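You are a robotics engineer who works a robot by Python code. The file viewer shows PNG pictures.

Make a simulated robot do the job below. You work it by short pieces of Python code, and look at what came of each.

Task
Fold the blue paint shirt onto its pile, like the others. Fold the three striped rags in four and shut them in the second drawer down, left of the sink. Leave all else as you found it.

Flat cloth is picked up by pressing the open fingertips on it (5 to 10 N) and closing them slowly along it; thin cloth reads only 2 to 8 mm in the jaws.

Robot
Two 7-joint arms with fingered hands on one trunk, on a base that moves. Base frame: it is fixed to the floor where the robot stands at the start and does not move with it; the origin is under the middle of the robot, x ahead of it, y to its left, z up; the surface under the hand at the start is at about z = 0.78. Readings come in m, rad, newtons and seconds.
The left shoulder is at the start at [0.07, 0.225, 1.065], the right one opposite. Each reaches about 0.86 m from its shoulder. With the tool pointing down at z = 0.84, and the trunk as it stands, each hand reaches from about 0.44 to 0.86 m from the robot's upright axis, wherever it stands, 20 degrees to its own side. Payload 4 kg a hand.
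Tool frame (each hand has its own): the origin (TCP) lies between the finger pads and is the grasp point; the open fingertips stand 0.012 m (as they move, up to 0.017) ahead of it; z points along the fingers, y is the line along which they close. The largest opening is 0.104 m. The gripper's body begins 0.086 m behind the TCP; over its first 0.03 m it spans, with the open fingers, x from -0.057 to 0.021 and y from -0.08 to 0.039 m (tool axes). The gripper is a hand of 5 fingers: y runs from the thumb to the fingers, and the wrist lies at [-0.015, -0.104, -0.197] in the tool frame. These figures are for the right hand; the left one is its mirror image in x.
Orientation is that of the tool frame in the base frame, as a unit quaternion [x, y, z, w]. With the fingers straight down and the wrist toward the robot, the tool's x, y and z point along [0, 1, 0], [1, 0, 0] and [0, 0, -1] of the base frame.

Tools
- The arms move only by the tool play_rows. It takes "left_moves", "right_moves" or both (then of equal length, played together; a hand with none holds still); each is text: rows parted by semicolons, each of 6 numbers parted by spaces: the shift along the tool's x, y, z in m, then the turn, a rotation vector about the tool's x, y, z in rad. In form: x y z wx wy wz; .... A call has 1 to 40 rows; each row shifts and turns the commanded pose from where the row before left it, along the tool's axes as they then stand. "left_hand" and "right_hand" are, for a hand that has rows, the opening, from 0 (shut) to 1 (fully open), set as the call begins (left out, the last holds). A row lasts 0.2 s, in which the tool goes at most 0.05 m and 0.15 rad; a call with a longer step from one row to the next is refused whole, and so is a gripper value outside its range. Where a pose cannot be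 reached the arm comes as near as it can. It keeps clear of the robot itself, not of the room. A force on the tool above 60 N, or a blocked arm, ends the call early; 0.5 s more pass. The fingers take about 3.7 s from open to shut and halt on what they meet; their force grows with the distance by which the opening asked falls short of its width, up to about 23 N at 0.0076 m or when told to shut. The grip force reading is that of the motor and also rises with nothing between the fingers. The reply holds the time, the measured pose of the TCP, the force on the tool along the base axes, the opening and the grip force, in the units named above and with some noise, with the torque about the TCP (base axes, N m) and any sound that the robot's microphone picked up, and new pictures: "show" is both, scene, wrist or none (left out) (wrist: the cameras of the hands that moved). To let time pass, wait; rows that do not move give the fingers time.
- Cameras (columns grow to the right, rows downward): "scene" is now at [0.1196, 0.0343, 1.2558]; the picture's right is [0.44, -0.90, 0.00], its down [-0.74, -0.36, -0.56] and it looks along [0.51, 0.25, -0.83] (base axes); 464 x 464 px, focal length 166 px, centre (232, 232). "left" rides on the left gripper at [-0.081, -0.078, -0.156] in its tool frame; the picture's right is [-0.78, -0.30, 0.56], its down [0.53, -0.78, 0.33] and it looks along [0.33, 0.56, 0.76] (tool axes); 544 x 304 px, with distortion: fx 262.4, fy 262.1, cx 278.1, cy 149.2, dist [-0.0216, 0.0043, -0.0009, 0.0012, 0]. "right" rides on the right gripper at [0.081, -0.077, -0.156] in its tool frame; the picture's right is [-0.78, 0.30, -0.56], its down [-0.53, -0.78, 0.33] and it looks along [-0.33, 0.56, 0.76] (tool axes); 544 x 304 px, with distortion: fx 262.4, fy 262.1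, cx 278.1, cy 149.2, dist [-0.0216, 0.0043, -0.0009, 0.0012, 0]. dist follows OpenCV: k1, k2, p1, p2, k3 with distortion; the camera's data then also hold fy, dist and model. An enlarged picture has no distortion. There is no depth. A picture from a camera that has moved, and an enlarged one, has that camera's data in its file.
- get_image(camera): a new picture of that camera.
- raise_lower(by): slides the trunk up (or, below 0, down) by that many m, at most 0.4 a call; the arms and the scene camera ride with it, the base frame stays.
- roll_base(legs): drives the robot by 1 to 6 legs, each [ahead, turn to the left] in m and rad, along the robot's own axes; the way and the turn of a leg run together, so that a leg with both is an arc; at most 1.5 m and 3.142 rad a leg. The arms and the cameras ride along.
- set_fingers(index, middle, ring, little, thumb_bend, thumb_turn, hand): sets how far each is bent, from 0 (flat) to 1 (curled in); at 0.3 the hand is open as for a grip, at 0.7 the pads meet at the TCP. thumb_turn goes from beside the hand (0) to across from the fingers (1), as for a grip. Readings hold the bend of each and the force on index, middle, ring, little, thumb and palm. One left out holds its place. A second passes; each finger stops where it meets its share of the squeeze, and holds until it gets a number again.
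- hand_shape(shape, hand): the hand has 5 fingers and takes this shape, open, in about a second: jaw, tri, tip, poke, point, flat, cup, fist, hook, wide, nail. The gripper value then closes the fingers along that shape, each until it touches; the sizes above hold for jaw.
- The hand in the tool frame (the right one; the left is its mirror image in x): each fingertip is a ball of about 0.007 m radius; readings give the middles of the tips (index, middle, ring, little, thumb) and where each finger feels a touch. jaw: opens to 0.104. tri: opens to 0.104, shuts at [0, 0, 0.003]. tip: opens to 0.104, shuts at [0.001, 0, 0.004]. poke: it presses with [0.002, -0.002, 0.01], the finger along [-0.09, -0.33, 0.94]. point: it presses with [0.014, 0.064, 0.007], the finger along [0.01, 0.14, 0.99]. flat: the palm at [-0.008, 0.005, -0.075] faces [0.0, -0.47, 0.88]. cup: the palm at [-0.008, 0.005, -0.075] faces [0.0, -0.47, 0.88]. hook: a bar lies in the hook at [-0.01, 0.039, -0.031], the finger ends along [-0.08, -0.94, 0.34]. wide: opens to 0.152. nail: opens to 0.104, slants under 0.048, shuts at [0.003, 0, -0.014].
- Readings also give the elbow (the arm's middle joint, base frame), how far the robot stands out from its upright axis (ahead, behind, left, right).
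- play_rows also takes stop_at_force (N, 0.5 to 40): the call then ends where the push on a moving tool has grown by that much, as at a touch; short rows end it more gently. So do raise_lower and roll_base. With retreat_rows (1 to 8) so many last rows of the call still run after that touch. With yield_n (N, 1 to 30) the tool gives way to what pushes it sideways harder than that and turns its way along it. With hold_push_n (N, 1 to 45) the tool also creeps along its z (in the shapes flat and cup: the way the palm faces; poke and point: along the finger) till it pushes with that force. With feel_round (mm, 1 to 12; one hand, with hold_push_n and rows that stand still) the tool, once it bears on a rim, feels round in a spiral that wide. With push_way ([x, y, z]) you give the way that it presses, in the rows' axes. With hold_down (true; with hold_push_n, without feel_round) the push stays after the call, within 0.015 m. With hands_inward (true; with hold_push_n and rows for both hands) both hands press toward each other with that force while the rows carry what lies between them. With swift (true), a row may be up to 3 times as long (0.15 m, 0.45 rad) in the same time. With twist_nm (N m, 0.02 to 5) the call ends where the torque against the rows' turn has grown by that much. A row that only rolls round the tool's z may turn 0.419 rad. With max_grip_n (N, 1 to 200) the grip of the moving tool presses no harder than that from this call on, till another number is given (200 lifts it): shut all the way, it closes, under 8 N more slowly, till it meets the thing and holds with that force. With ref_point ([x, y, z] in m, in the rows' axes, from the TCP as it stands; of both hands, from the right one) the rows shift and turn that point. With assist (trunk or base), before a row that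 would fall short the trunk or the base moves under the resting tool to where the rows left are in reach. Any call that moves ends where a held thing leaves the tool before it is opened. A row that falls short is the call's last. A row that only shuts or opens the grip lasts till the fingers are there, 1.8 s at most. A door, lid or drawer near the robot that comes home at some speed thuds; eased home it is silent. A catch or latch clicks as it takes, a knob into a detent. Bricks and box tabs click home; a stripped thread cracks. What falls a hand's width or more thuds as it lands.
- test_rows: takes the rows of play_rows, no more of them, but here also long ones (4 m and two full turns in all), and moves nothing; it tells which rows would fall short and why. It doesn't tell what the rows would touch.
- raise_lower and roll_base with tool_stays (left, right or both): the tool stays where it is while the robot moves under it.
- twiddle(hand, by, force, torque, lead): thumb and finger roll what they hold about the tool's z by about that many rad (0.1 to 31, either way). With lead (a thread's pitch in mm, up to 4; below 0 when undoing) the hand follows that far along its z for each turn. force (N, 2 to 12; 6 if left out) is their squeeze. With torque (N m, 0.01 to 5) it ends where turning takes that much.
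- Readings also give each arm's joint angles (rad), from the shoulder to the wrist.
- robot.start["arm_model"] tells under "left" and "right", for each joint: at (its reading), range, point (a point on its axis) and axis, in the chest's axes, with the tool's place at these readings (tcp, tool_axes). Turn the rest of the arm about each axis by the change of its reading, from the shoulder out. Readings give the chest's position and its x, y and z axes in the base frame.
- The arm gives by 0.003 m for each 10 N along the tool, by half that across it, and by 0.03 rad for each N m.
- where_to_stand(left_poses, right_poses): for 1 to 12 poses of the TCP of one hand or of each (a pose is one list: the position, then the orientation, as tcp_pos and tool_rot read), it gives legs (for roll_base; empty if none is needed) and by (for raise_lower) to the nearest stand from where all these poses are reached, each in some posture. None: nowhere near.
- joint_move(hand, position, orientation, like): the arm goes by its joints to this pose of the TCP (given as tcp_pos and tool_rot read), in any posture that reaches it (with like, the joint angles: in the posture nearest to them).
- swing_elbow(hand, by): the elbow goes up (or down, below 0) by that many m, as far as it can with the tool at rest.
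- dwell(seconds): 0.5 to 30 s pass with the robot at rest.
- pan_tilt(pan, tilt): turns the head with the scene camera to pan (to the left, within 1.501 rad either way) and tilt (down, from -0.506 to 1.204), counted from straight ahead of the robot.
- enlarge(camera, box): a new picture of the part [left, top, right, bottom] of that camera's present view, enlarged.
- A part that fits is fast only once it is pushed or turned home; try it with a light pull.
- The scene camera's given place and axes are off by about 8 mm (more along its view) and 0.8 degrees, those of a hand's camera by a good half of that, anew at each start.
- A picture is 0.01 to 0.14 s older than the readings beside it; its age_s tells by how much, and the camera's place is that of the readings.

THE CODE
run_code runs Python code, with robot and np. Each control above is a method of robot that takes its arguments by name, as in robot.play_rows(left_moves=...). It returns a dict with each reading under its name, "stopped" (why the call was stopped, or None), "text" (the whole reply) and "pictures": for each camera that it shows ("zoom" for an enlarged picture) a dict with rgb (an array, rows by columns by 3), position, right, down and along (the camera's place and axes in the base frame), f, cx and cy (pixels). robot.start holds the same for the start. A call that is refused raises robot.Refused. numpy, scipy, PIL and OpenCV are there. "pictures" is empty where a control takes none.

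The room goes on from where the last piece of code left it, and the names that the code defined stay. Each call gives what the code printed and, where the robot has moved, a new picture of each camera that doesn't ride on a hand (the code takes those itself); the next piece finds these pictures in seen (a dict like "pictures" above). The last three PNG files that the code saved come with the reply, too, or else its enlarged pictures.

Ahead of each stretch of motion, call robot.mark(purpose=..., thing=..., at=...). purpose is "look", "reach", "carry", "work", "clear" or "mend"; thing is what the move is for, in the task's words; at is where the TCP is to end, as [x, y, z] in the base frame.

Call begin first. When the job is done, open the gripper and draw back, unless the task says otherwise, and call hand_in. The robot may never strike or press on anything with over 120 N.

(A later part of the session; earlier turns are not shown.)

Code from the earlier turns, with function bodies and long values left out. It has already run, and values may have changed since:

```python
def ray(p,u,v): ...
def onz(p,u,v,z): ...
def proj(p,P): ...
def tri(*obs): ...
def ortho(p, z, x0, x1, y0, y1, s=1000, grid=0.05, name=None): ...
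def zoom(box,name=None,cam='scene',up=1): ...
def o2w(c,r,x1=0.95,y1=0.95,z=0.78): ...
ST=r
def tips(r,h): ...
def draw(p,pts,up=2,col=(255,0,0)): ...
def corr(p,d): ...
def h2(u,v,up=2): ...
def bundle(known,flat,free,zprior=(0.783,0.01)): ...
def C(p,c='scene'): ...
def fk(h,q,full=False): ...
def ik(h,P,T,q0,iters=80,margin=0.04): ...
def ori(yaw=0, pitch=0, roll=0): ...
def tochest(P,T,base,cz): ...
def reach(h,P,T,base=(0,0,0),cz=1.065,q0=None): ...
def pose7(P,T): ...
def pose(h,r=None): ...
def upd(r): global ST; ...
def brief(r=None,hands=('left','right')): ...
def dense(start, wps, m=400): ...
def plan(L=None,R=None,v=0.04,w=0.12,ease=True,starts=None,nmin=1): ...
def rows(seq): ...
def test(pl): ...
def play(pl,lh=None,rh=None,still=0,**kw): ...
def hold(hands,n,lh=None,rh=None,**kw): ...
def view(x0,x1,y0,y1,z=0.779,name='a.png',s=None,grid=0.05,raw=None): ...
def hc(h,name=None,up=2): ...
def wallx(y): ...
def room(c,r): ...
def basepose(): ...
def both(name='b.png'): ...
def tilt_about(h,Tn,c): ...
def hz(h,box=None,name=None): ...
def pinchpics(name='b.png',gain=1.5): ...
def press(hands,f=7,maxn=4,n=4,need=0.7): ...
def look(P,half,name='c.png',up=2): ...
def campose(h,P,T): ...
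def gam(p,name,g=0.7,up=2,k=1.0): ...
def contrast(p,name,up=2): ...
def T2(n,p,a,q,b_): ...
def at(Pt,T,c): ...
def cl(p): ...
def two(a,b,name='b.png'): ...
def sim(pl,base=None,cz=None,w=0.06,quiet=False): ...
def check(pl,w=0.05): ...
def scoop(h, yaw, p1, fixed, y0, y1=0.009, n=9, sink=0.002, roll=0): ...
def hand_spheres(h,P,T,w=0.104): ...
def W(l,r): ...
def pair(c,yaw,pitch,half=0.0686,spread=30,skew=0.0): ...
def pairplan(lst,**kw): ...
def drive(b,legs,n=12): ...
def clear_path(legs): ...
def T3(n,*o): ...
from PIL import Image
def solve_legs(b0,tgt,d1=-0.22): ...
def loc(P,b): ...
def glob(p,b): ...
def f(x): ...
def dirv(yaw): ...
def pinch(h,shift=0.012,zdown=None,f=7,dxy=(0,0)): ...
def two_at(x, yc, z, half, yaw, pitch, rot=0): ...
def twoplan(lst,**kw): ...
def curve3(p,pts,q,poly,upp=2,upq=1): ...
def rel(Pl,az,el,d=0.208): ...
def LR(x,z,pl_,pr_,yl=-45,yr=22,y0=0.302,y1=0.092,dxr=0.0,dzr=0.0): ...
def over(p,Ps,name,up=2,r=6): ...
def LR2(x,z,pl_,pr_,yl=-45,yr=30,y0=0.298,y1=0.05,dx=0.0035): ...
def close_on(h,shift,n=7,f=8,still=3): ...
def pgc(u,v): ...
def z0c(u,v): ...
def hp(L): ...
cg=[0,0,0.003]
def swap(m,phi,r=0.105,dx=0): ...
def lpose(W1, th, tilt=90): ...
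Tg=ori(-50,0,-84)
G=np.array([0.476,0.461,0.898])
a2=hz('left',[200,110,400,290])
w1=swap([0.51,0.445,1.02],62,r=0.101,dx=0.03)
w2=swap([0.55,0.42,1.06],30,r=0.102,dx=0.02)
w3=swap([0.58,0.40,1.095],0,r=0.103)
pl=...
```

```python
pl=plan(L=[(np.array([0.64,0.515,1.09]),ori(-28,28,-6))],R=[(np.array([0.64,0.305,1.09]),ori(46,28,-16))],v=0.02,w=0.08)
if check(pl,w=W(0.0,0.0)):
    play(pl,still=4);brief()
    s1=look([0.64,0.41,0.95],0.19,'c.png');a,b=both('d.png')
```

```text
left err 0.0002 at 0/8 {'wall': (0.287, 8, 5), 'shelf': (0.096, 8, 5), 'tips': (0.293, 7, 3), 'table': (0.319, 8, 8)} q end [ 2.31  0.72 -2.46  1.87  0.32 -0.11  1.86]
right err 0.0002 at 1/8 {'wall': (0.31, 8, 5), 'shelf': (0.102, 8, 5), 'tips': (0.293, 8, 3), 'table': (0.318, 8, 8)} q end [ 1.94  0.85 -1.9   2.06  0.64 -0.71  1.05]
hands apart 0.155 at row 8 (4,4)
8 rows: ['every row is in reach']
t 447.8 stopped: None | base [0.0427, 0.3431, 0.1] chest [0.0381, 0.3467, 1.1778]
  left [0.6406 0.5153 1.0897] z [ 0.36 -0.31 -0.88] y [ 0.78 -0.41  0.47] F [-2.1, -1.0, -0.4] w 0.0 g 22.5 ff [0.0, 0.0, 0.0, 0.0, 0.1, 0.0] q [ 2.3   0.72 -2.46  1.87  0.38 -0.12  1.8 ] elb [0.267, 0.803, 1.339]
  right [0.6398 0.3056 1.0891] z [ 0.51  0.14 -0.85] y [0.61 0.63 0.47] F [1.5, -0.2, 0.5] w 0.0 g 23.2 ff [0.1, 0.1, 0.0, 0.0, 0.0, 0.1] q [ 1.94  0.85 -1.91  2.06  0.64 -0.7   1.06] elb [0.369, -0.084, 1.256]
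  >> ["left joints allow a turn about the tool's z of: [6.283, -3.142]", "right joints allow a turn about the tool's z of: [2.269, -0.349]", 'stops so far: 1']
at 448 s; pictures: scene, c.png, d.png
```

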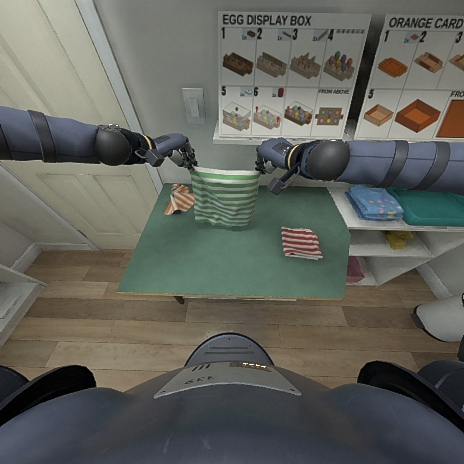

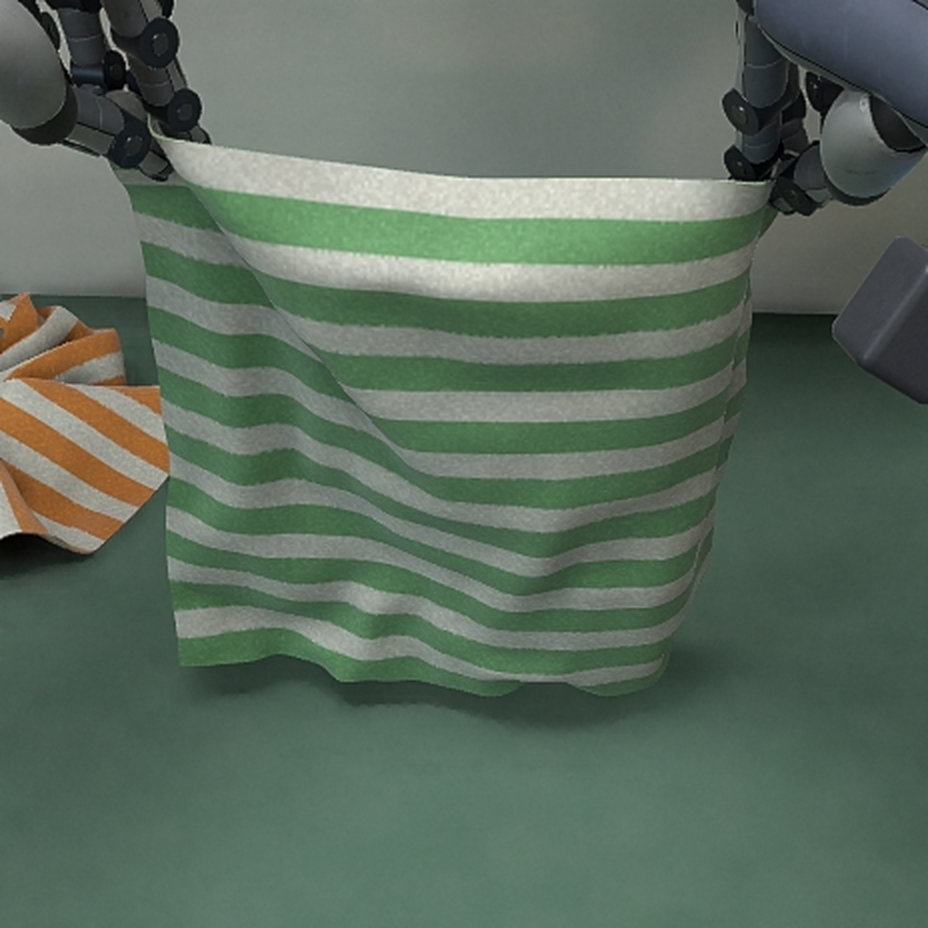

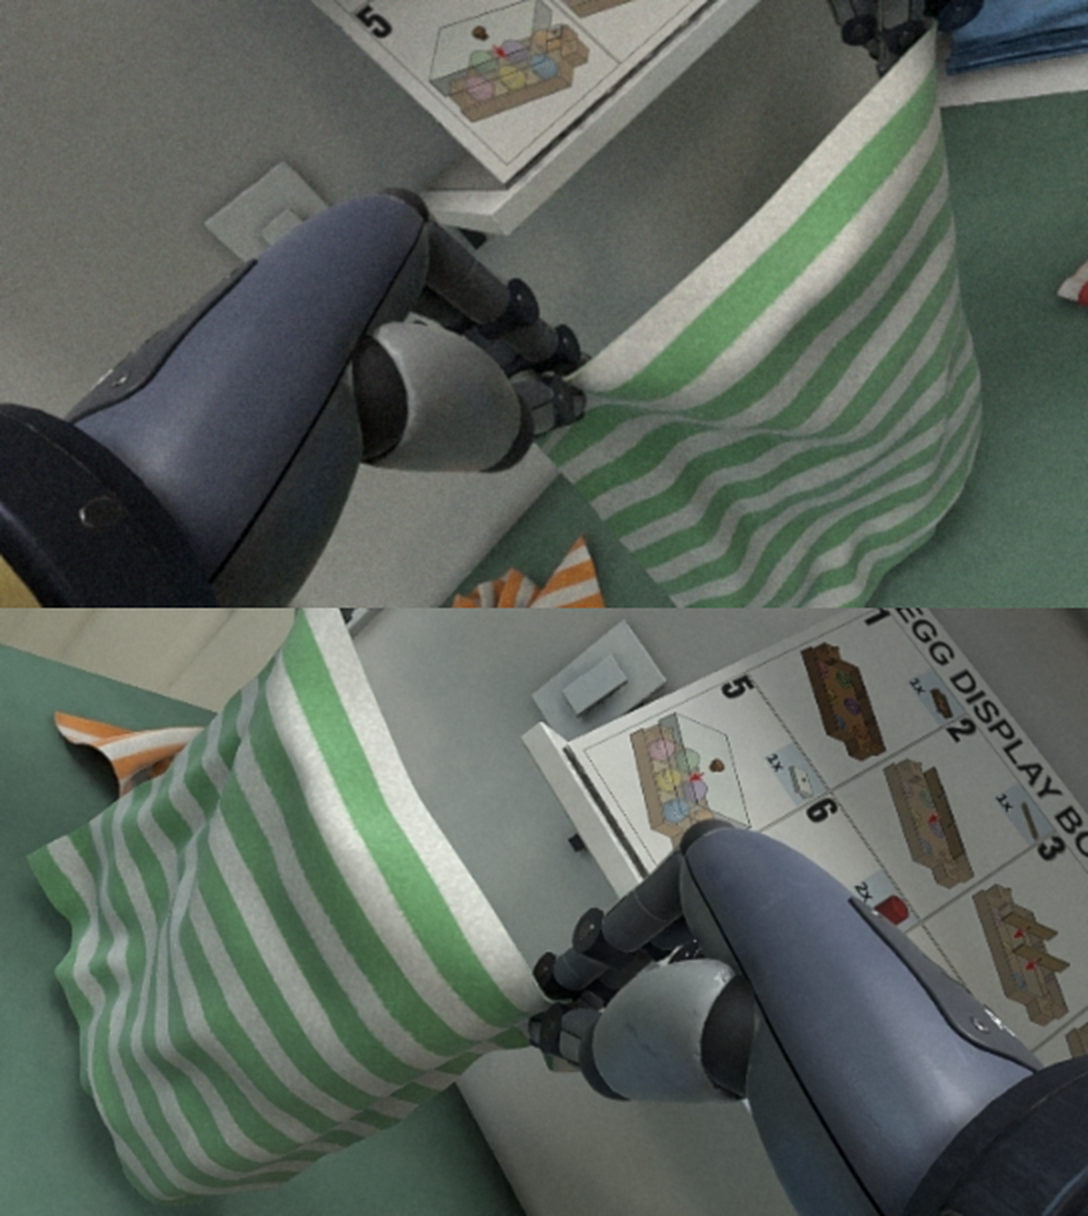

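```python
T2('bl',s1,(180,665),b,(28,856-608));T2('bm',s1,(338,681),b,(55,972-608))
def LRg(x,z,pl_,pr_,y0=0.515,y1=0.304,yl=-30,yr=46,dx=0.0):
    return (np.array([x+dx,y0,z]),ori(yl,pl_,-6)),(np.array([x-dx,y1,z]),ori(yr,pr_,-14))
pl=twoplan([LRg(0.648,1.062,28,28),LRg(0.625,1.035,27,27),LRg(0.56,0.98,24,24),LRg(0.445,0.88,16,16)],v=0.022)
if check(pl,w=W(0,0)):
    robot.mark(purpose='work',thing='green striped rag',at=[0.445,0.515,0.88])
    play(pl,still=1);brief()
    v1=view(0.38,0.74,0.20,0.62,z=0.783,name='a.png');a,b=both('d.png')
```

```text
bl [0.6465 0.5586 0.8049] 0.0034
bm [0.6494 0.4802 0.7944] 0.0012
left err 0.0003 at 16/16 {'wall': (0.278, 2, 5), 'shelf': (0.088, 2, 5), 'tips': (0.084, 16, 3), 'table': (0.124, 16, 8)} q end [ 1.79  1.04 -2.41  2.35 -0.04 -0.55  1.69]
right err 0.0008 at 16/16 {'wall': (0.3, 2, 5), 'shelf': (0.092, 2, 5), 'tips': (0.084, 16, 3), 'table': (0.123, 16, 8)} q end [ 1.4   0.8  -2.05  2.47  0.01 -1.21  1.35]
hands apart 0.146 at row 16 (4,4)
16 rows: ['every row is in reach']
t 452.4 stopped: None | base [0.0427, 0.3431, 0.1] chest [0.0381, 0.3468, 1.1786]
  left [0.4445 0.5143 0.8807] z [ 0.18 -0.23 -0.96] y [ 0.83 -0.48  0.27] F [1.0, -0.2, 1.7] w 0.0 g 23.1 ff [0.1, 0.1, 0.1, 0.0, 0.0, 0.0] q [ 1.62  1.11 -2.21  2.35  0.11 -0.56  1.47] elb [0.22, 0.88, 1.175]
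  right [0.4453 0.303  0.8801] z [ 0.36  0.02 -0.93] y [0.67 0.69 0.27] F [3.3, -2.0, 0.3] w 0.0 g 22.9 ff [0.1, 0.0, 0.0, 0.0, 0.1, 0.0] q [ 1.4   0.8  -2.04  2.48  0.02 -1.22  1.34] elb [0.386, -0.072, 1.127]
  >> ["left joints allow a turn about the tool's z of: [0.698, -1.92]", "right joints allow a turn about the tool's z of: [0.873, -1.047]", 'stops so far: 1']
at 453 s; pictures: scene, a.png, d.png
```

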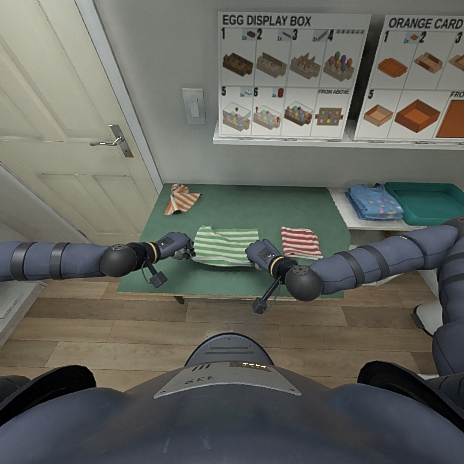

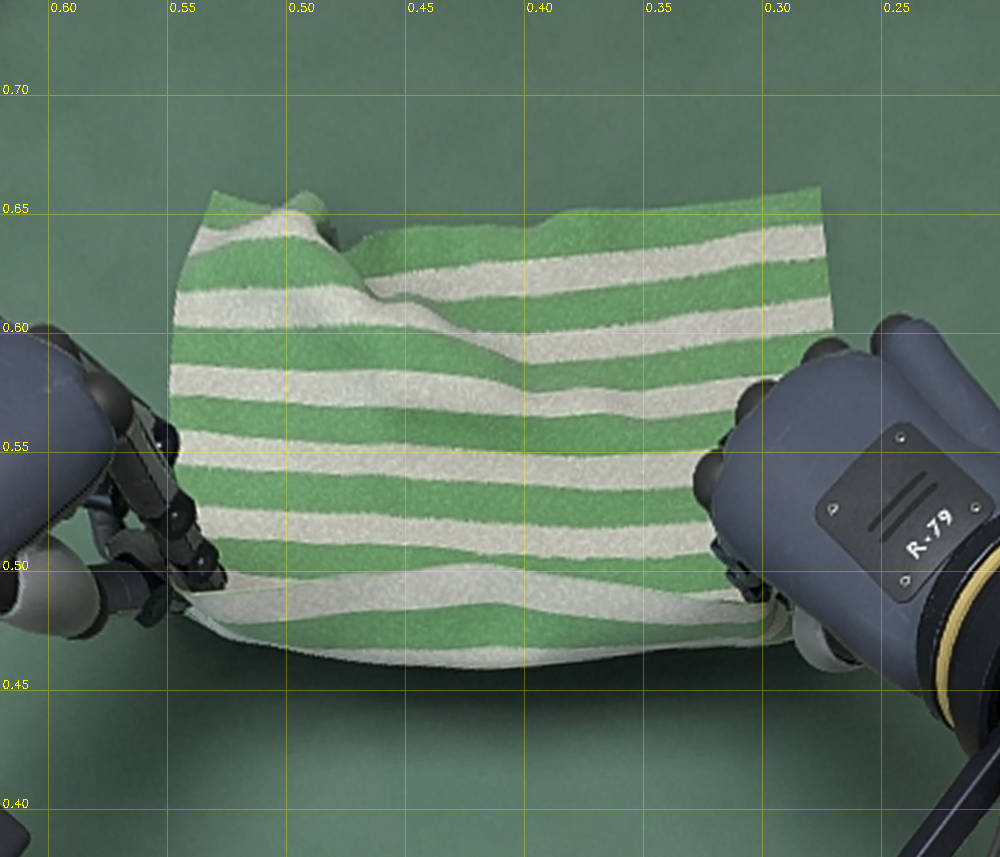

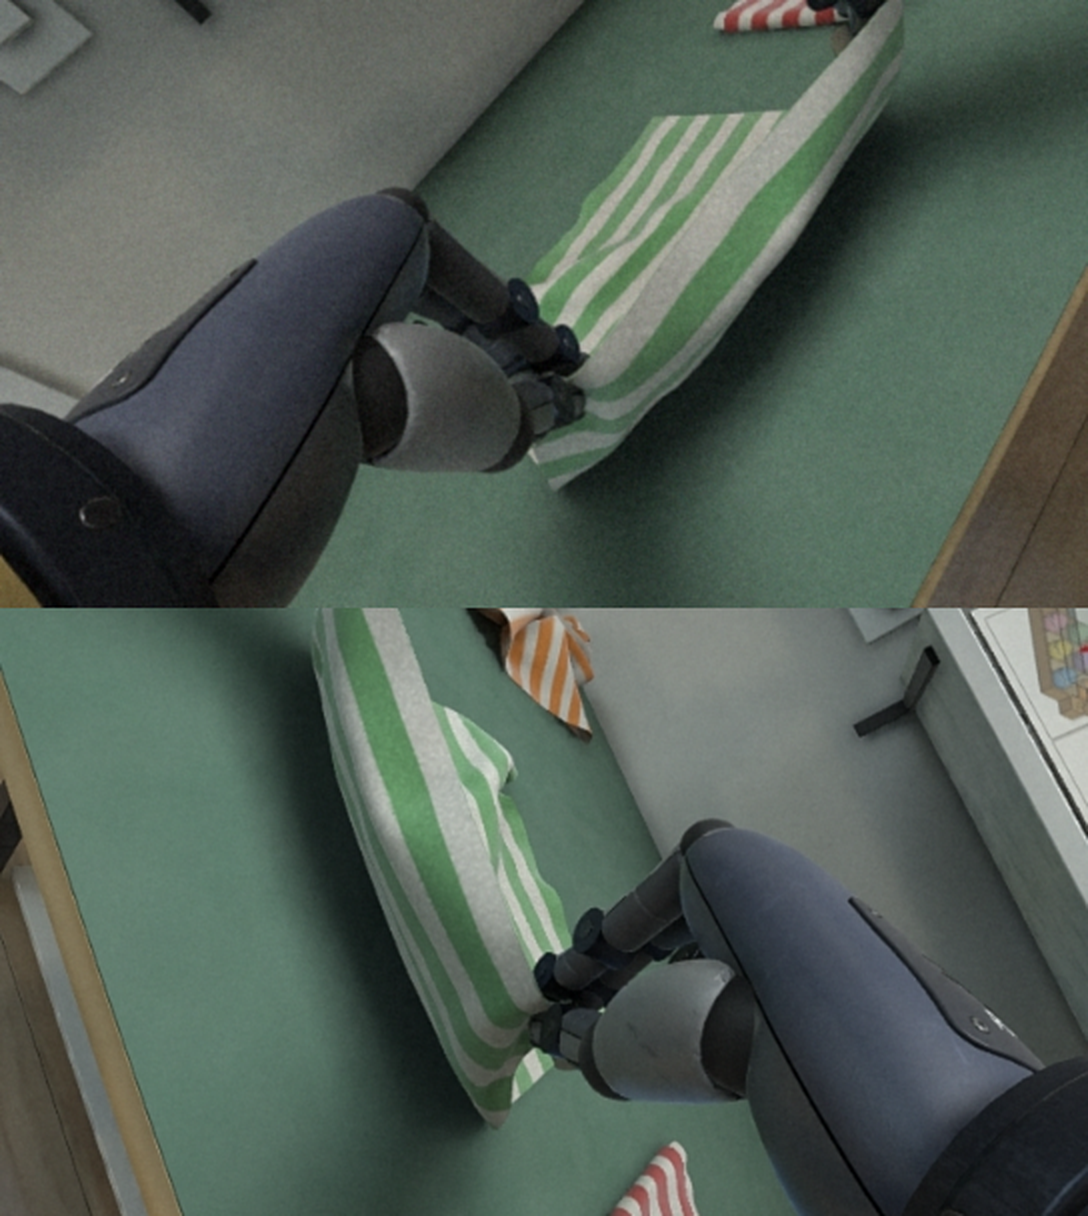

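```python
robot.mark(purpose='work',thing='green striped rag',at=[0.395,0.51,0.88])
upd(robot.roll_base(legs=[[-0.05,0]]));brief()
v1=view(0.38,0.70,0.22,0.60,z=0.783,name='a.png');a,b=both('d.png')
```

```text
t 454.0 stopped: None | base [-0.0105, 0.3415, 0.09] chest [-0.0098, 0.3424, 1.1785]
  left [0.3964 0.5102 0.8802] z [ 0.18 -0.23 -0.96] y [ 0.83 -0.48  0.27] F [-1.3, 0.1, 0.5] w 0.0 g 23.1 ff [0.0, 0.0, 0.0, 0.0, 0.0, 0.0] q [ 1.62  1.11 -2.21  2.35  0.11 -0.56  1.47] elb [0.17, 0.875, 1.175]
  right [0.3971 0.2985 0.8797] z [ 0.36  0.02 -0.93] y [0.67 0.69 0.27] F [1.1, 0.4, 0.9] w 0.0 g 22.7 ff [0.0, 0.0, 0.1, 0.1, 0.0, 0.0] q [ 1.4   0.8  -2.04  2.48  0.02 -1.22  1.34] elb [0.336, -0.077, 1.127]
  >> ['stops so far: 1']
at 454 s; pictures: scene, a.png, d.png
```

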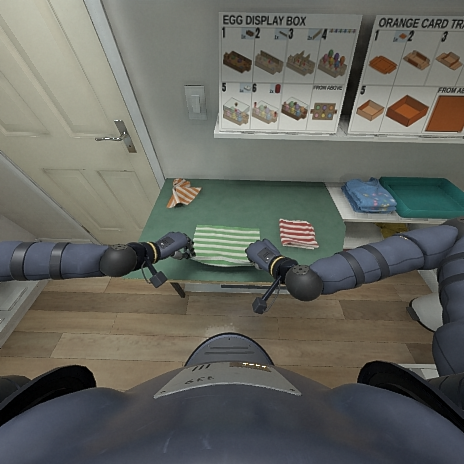

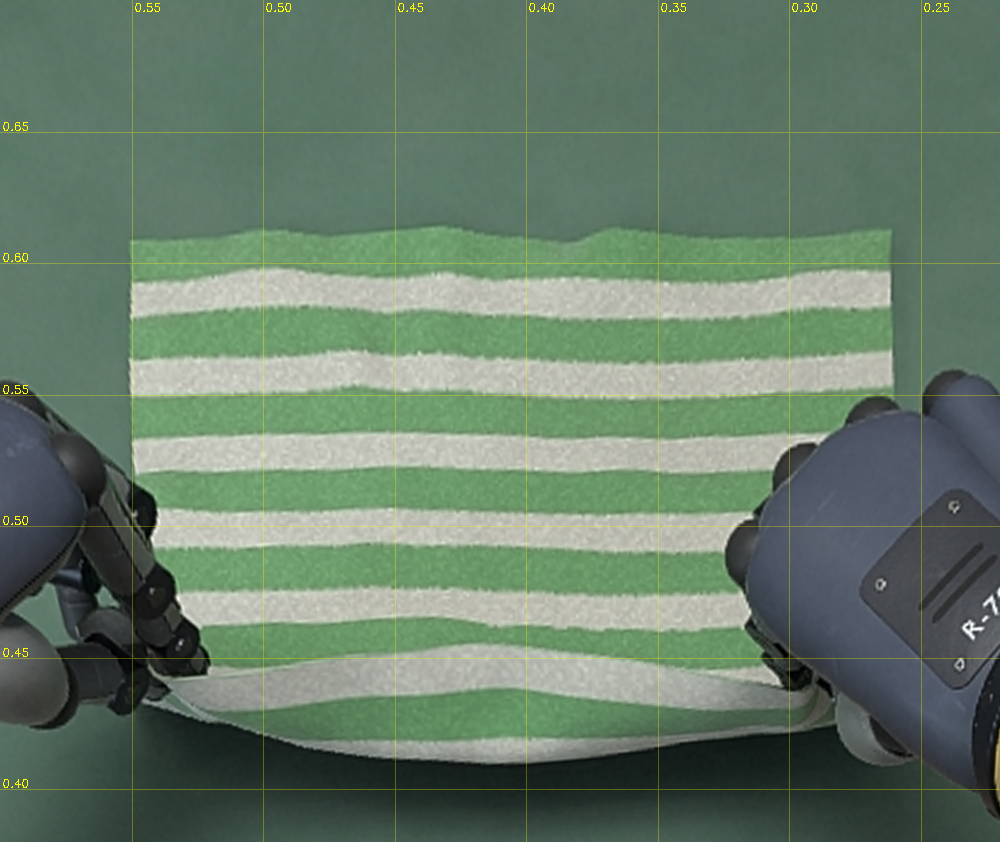

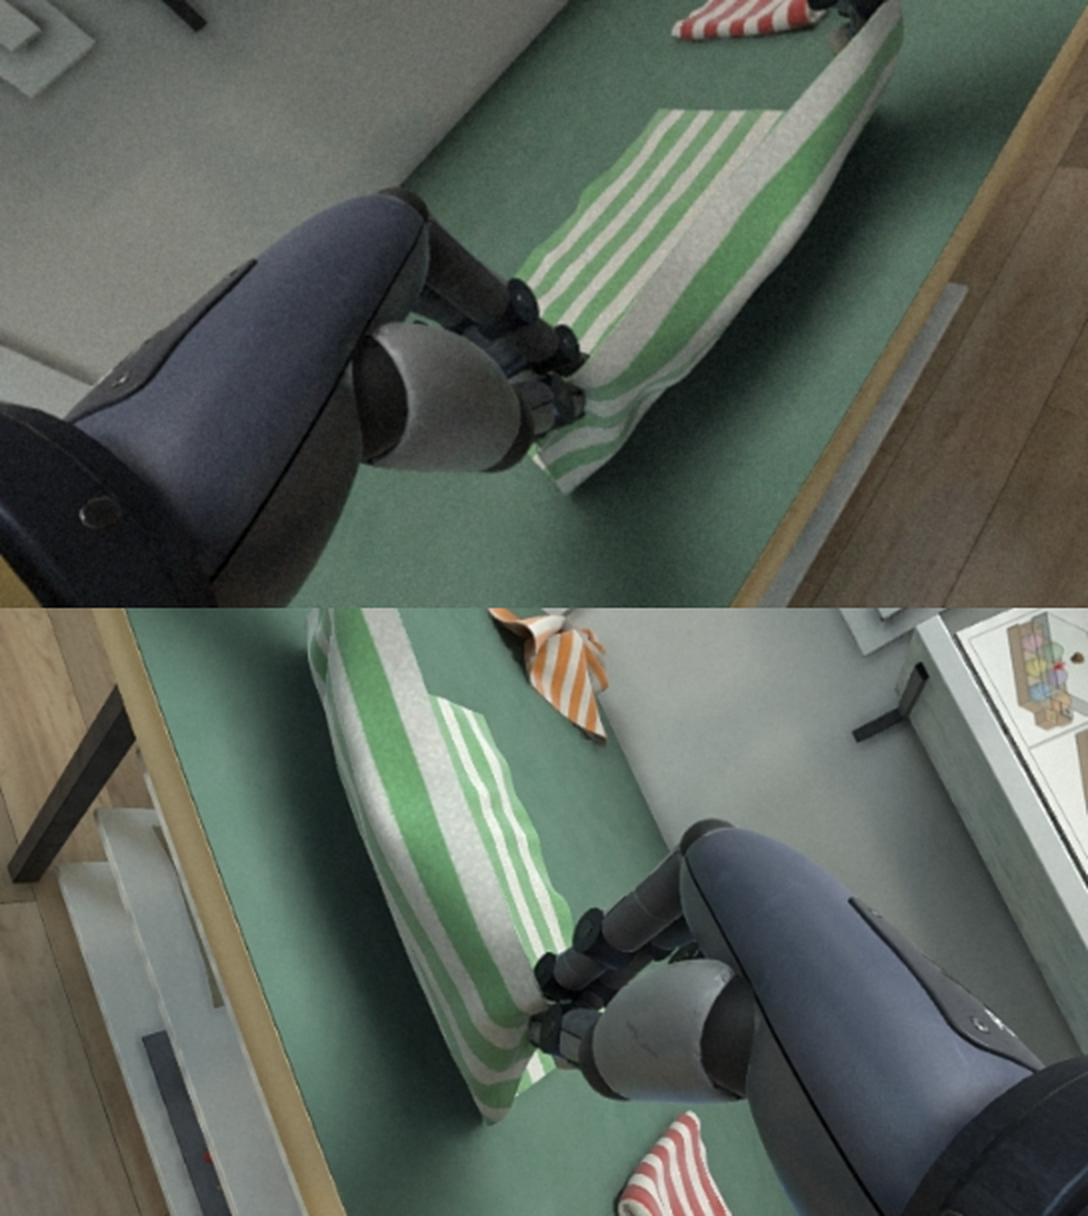

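```python
import inspect,time
brief()
```

```text
t 454.0 stopped: None | base [-0.0105, 0.3415, 0.09] chest [-0.0098, 0.3424, 1.1785]
  left [0.3964 0.5102 0.8802] z [ 0.18 -0.23 -0.96] y [ 0.83 -0.48  0.27] F [-1.3, 0.1, 0.5] w 0.0 g 23.1 ff [0.0, 0.0, 0.0, 0.0, 0.0, 0.0] q [ 1.62  1.11 -2.21  2.35  0.11 -0.56  1.47] elb [0.17, 0.875, 1.175]
  right [0.3971 0.2985 0.8797] z [ 0.36  0.02 -0.93] y [0.67 0.69 0.27] F [1.1, 0.4, 0.9] w 0.0 g 22.7 ff [0.0, 0.0, 0.1, 0.1, 0.0, 0.0] q [ 1.4   0.8  -2.04  2.48  0.02 -1.22  1.34] elb [0.336, -0.077, 1.127]
  >> ['stops so far: 1']
at 454 s; pictures: none, as the robot has not moved
```

```python
zz=view(0.3,1.0,-0.05,0.85,name='a.png',raw='b.png')
for h in ('left','right'): print(h,tips(ST,h))
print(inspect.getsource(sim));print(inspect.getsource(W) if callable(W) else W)
```

```text
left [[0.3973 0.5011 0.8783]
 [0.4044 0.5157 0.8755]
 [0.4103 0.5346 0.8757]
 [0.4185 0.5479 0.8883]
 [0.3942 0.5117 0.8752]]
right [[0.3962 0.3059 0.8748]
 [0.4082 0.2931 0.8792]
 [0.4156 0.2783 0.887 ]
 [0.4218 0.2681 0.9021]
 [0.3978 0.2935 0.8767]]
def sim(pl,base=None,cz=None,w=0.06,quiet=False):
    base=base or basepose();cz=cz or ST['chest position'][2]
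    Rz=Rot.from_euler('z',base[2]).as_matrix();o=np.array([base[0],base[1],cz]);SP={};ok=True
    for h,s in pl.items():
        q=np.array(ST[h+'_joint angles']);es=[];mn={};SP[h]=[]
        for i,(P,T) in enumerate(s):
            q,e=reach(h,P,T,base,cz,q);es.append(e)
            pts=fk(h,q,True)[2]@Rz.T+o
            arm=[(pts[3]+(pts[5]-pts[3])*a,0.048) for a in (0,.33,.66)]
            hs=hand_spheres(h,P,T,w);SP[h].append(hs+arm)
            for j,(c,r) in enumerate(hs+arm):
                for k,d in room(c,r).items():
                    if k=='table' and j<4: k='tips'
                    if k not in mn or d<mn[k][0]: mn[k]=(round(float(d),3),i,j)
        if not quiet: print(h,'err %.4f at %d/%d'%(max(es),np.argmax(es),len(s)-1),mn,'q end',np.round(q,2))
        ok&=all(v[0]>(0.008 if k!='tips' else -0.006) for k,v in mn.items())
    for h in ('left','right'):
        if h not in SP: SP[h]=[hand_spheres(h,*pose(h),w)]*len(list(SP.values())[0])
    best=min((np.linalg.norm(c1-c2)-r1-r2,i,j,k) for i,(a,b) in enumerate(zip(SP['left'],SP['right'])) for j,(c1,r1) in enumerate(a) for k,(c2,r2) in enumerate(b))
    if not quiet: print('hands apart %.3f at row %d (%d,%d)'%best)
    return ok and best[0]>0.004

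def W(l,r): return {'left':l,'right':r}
at 455 s; pictures: b.png, a.png
```

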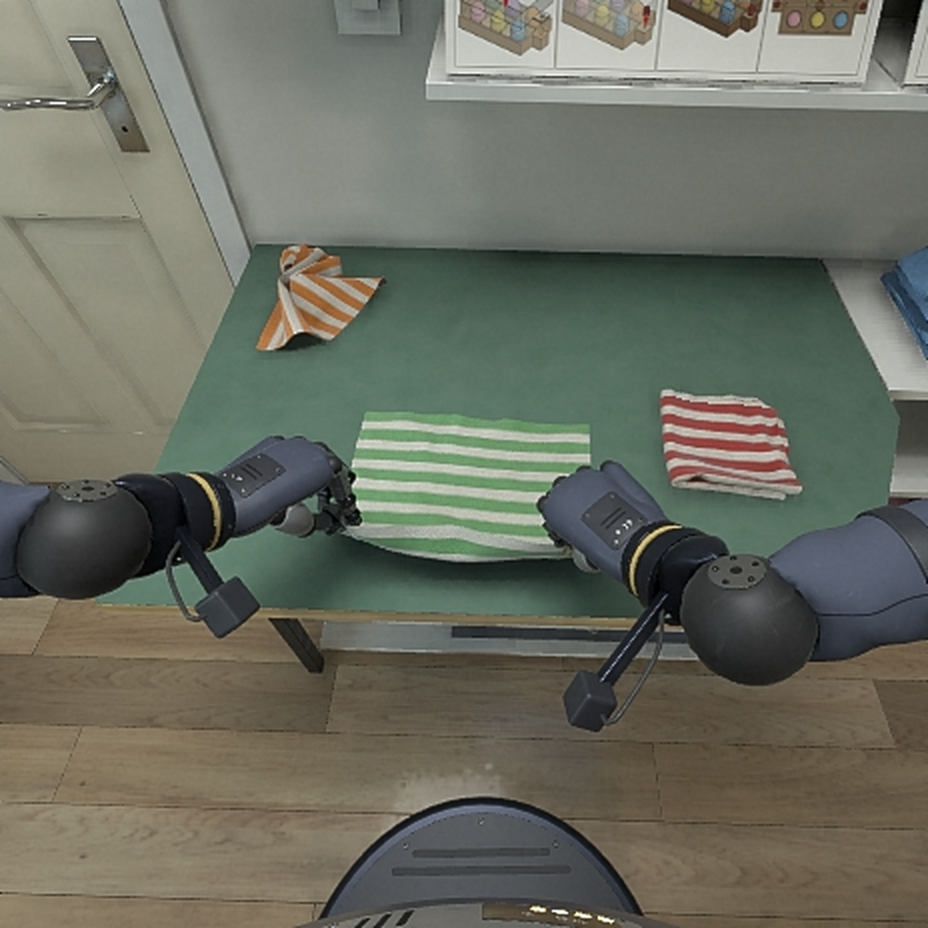

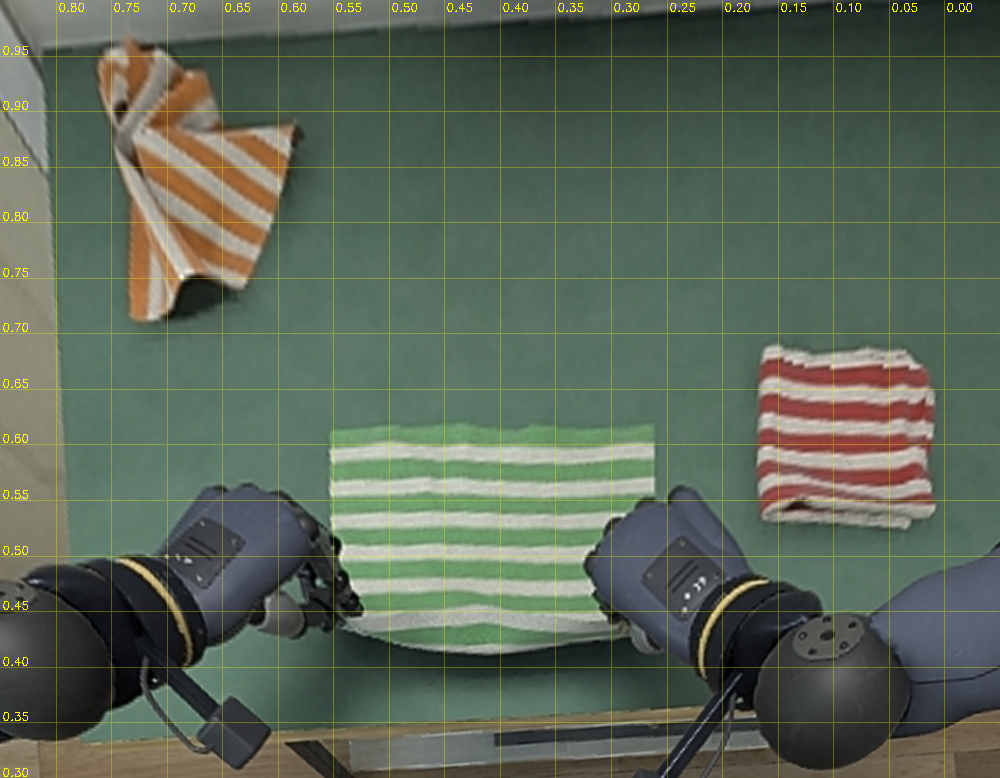

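```python
kw=dict(y0=0.513,y1=0.297)
lst=[LRg(0.43,0.895,14,14,**kw),LRg(0.485,0.897,9,9,**kw),LRg(0.545,0.860,0,0,**kw),LRg(0.578,0.822,-6,-6,**kw)]
pl=twoplan(lst,v=0.022)
if check(pl,w=W(0.01,0.01)):
    robot.mark(purpose='work',thing='green striped rag',at=[0.578,0.405,0.822])
    play(pl,still=1);brief()
    view(0.35,0.75,0.2,0.62,name='a.png',raw='b.png');both('c.png')
```

```text
left err 0.0003 at 9/12 {'wall': (0.32, 12, 7), 'shelf': (0.214, 10, 7), 'tips': (0.028, 12, 1), 'table': (0.059, 12, 4)} q end [ 1.74  0.46 -2.36  1.44  1.82 -0.35  0.28]
right err 0.0007 at 0/12 {'wall': (0.346, 12, 5), 'shelf': (0.221, 10, 7), 'tips': (0.026, 12, 0), 'table': (0.057, 12, 4)} q end [ 1.62  0.49 -2.12  1.66  0.93 -0.72  0.78]
hands apart 0.106 at row 12 (12,12)
12 rows: ['every row is in reach']
t 457.5 stopped: None | base [-0.0104, 0.3415, 0.09] chest [-0.0116, 0.3423, 1.1785]
  left [0.5768 0.5134 0.8228] z [-0.14 -0.04 -0.99] y [ 0.86 -0.5  -0.1 ] F [-0.5, -1.3, 1.3] w 0.0 g 22.7 ff [0.0, 0.0, 0.0, 0.0, 0.0, 0.0] q [ 1.61  0.55 -2.12  1.44  1.6  -0.5   0.33] elb [0.311, 0.757, 1.179]
  right [0.5766 0.2976 0.8228] z [ 0.11 -0.24 -0.97] y [ 0.69  0.72 -0.1 ] F [1.8, -0.2, 2.1] w 0.0 g 23.1 ff [0.1, 0.0, 0.0, 0.0, 0.0, 0.0] q [ 1.62  0.49 -2.12  1.66  0.93 -0.72  0.78] elb [0.39, 0.012, 1.183]
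  >> ["left joints allow a turn about the tool's z of: [0.0, 0.0]", "right joints allow a turn about the tool's z of: [2.967, -0.349]", 'stops so far: 1']
at 458 s; pictures: scene, b.png, a.png, c.png
```

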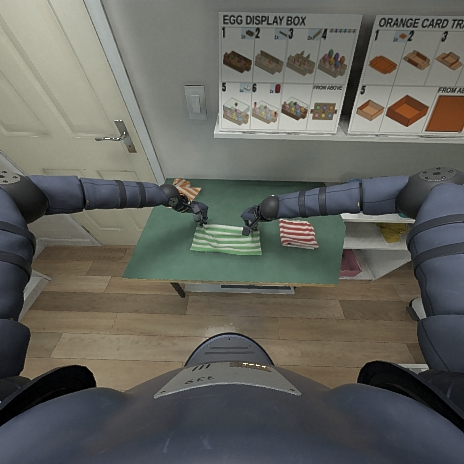

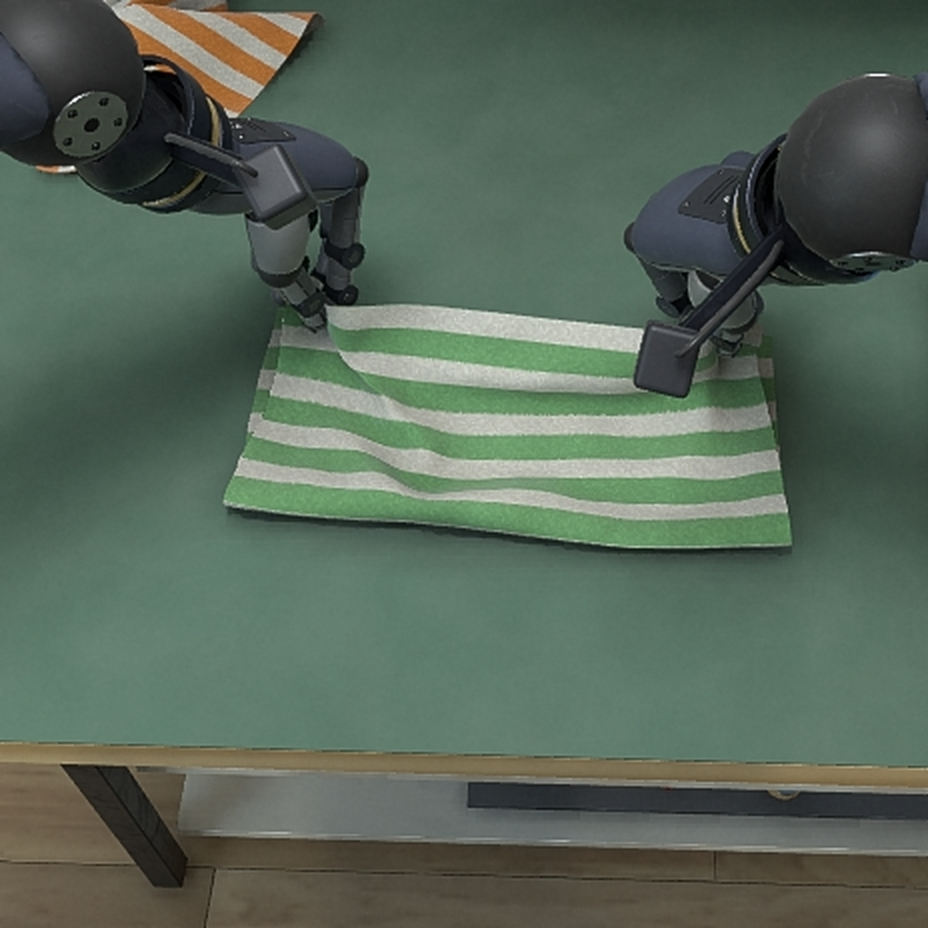

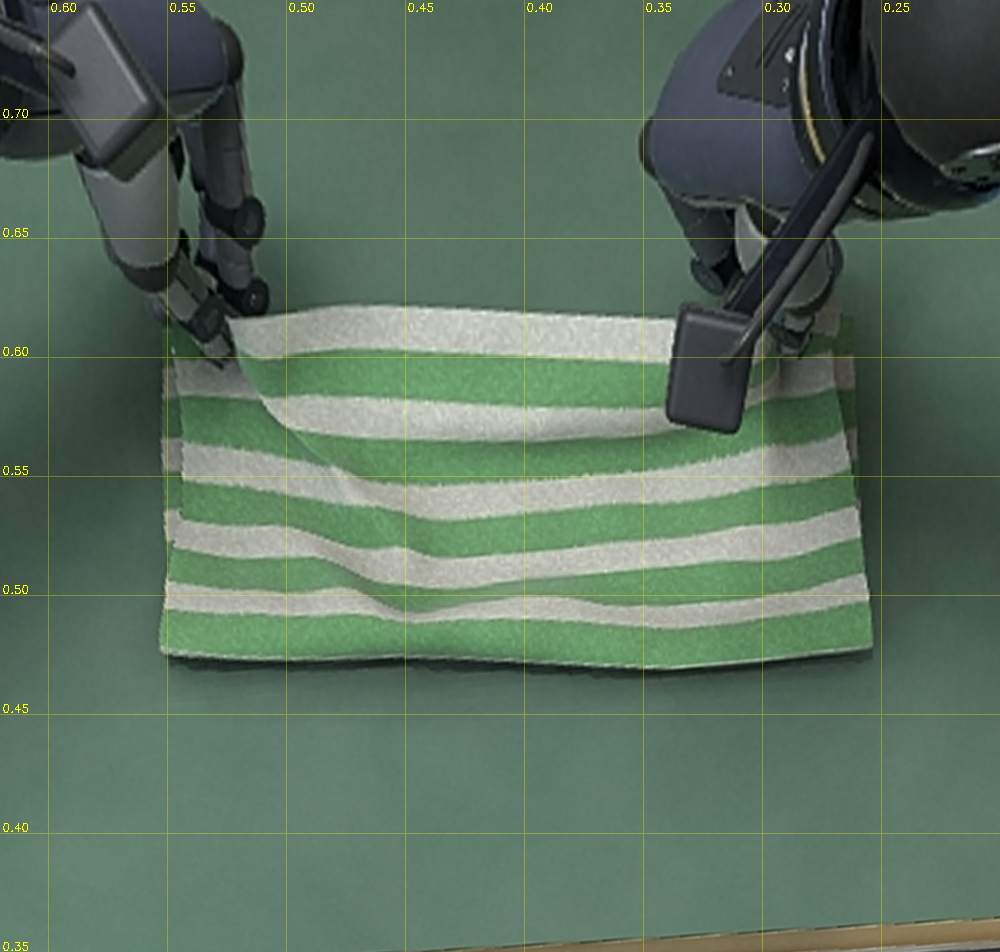

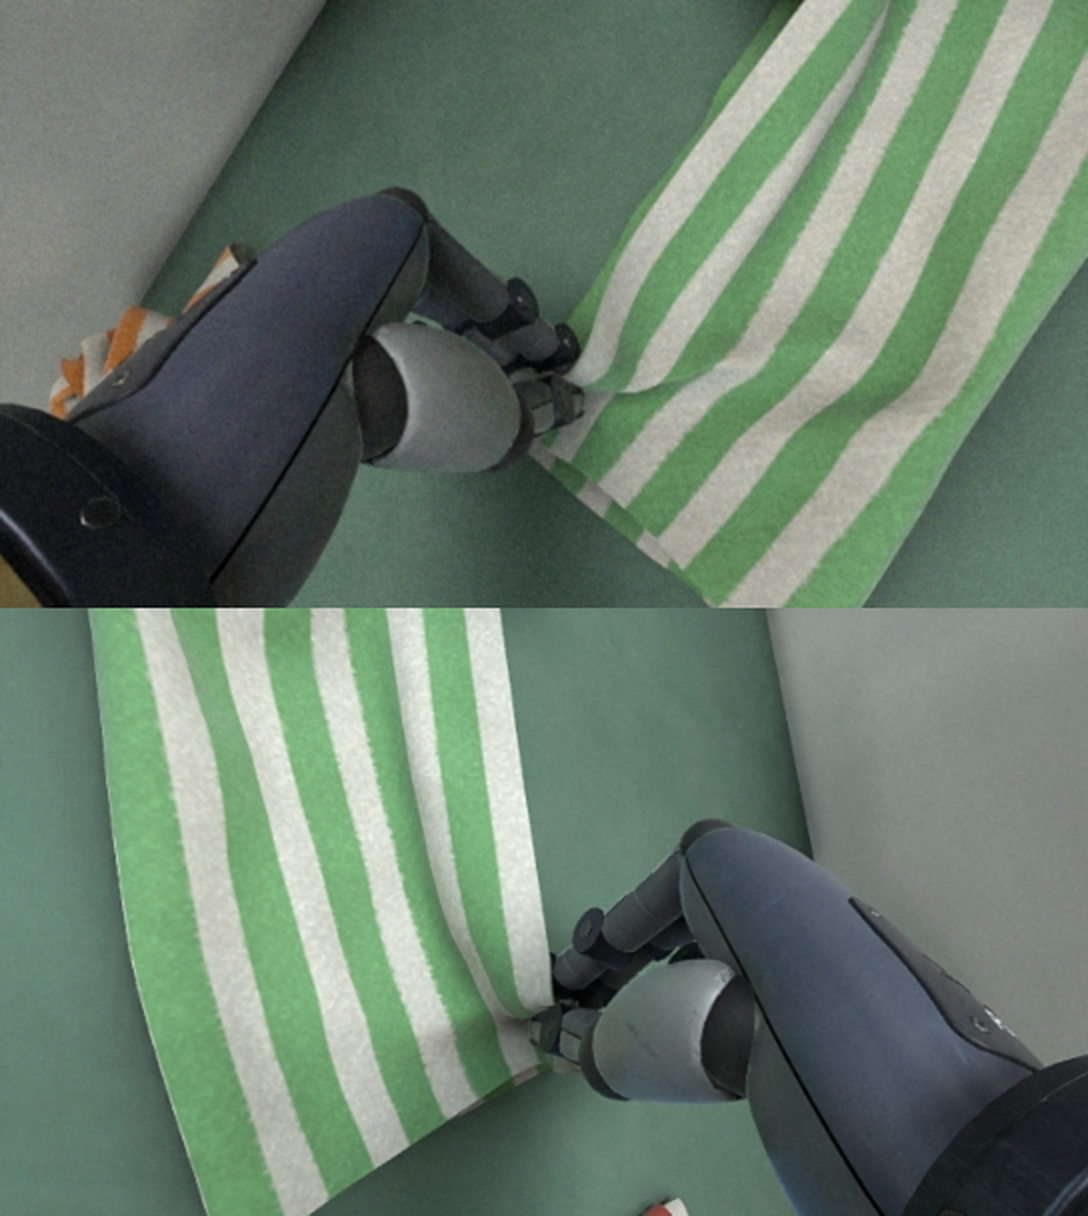

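```python
TL=ori(-30,-6,-6);TR=ori(46,-6,-14)
a=[(np.array([0.584,0.514,0.812]),TL),(np.array([0.584,0.296,0.812]),TR)]
pl=twoplan([tuple(a)],v=0.008,nmin=2)
robot.mark(purpose='work',thing='green striped rag',at=[0.584,0.405,0.812])
play(pl)
for h in ('left','right'): print(h,tips(ST,h)[[0,1,4]])
# open with thumbs fixed
seq={}
for h,yaw,roll in (('left',-30,-6),('right',46,-14)):
    P,T=pose(h);th=P+T@np.array([0,-0.004,0.004]);s=[(P,T)]
    n=6
    for k in range(1,n+1):
        Tn=ori(yaw,-6+12*k/n,roll);s.append((th+[0,0,-0.003*k/n]-Tn@np.array([0,-0.004-0.022*k/n,0.004]),Tn))
    seq[h]=s
robot.mark(purpose='clear',thing='green striped rag',at=[0.6,0.405,0.812])
if check(seq,w=W(0.04,0.04)):
    play(seq,lh=0.35,rh=0.35,still=1);brief()
    for h in ('left','right'): print(h,tips(ST,h)[[0,1,4]])
    view(0.35,0.75,0.2,0.62,name='a.png',raw='b.png');both('c.png')
```

```text
left [[0.5834 0.506  0.8085]
 [0.5905 0.5211 0.8057]
 [0.582  0.5163 0.8107]]
right [[0.5824 0.3015 0.8062]
 [0.5959 0.2896 0.8095]
 [0.5849 0.2899 0.8108]]
left err 0.0003 at 6/6 {'wall': (0.302, 6, 5), 'shelf': (0.218, 6, 7), 'tips': (0.015, 6, 3), 'table': (0.049, 0, 5)} q end [ 1.54  0.57 -2.12  1.43  1.35 -0.27  0.5 ]
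right err 0.0001 at 2/6 {'wall': (0.325, 6, 5), 'shelf': (0.222, 6, 7), 'tips': (0.015, 0, 0), 'table': (0.046, 0, 4)} q end [ 1.48  0.56 -2.02  1.65  0.56 -0.64  0.97]
hands apart 0.108 at row 6 (4,4)
6 rows: ['every row is in reach']
t 460.4 stopped: None | base [-0.0104, 0.3415, 0.09] chest [-0.0111, 0.3422, 1.1823]
  left [0.6028 0.5032 0.8119] z [ 0.03 -0.14 -0.99] y [ 0.86 -0.49  0.1 ] F [0.1, -0.5, -1.0] w 0.0372 g 0.0 ff [0.0, 0.0, 0.0, 0.1, 0.0, 0.0] q [ 1.51  0.57 -2.08  1.42  1.33 -0.29  0.5 ] elb [0.306, 0.763, 1.155]
  right [0.5988 0.3107 0.8117] z [ 0.24 -0.1  -0.97] y [0.69 0.72 0.1 ] F [-0.1, 0.2, 1.9] w 0.0377 g 0.0 ff [0.0, 0.1, 0.0, 0.0, 0.1, 0.0] q [ 1.46  0.55 -2.01  1.64  0.55 -0.64  0.97] elb [0.38, -0.006, 1.143]
  >> ["left joints allow a turn about the tool's z of: [0.0, 0.0]", "right joints allow a turn about the tool's z of: [2.967, -0.349]", 'stops so far: 1']
left [[0.6222 0.4844 0.8108]
 [0.6302 0.4991 0.8092]
 [0.581  0.5155 0.8066]]
right [[0.6131 0.3315 0.809 ]
 [0.6257 0.3211 0.8134]
 [0.5818 0.2917 0.8063]]
at 460 s; pictures: scene, b.png, a.png, c.png
```

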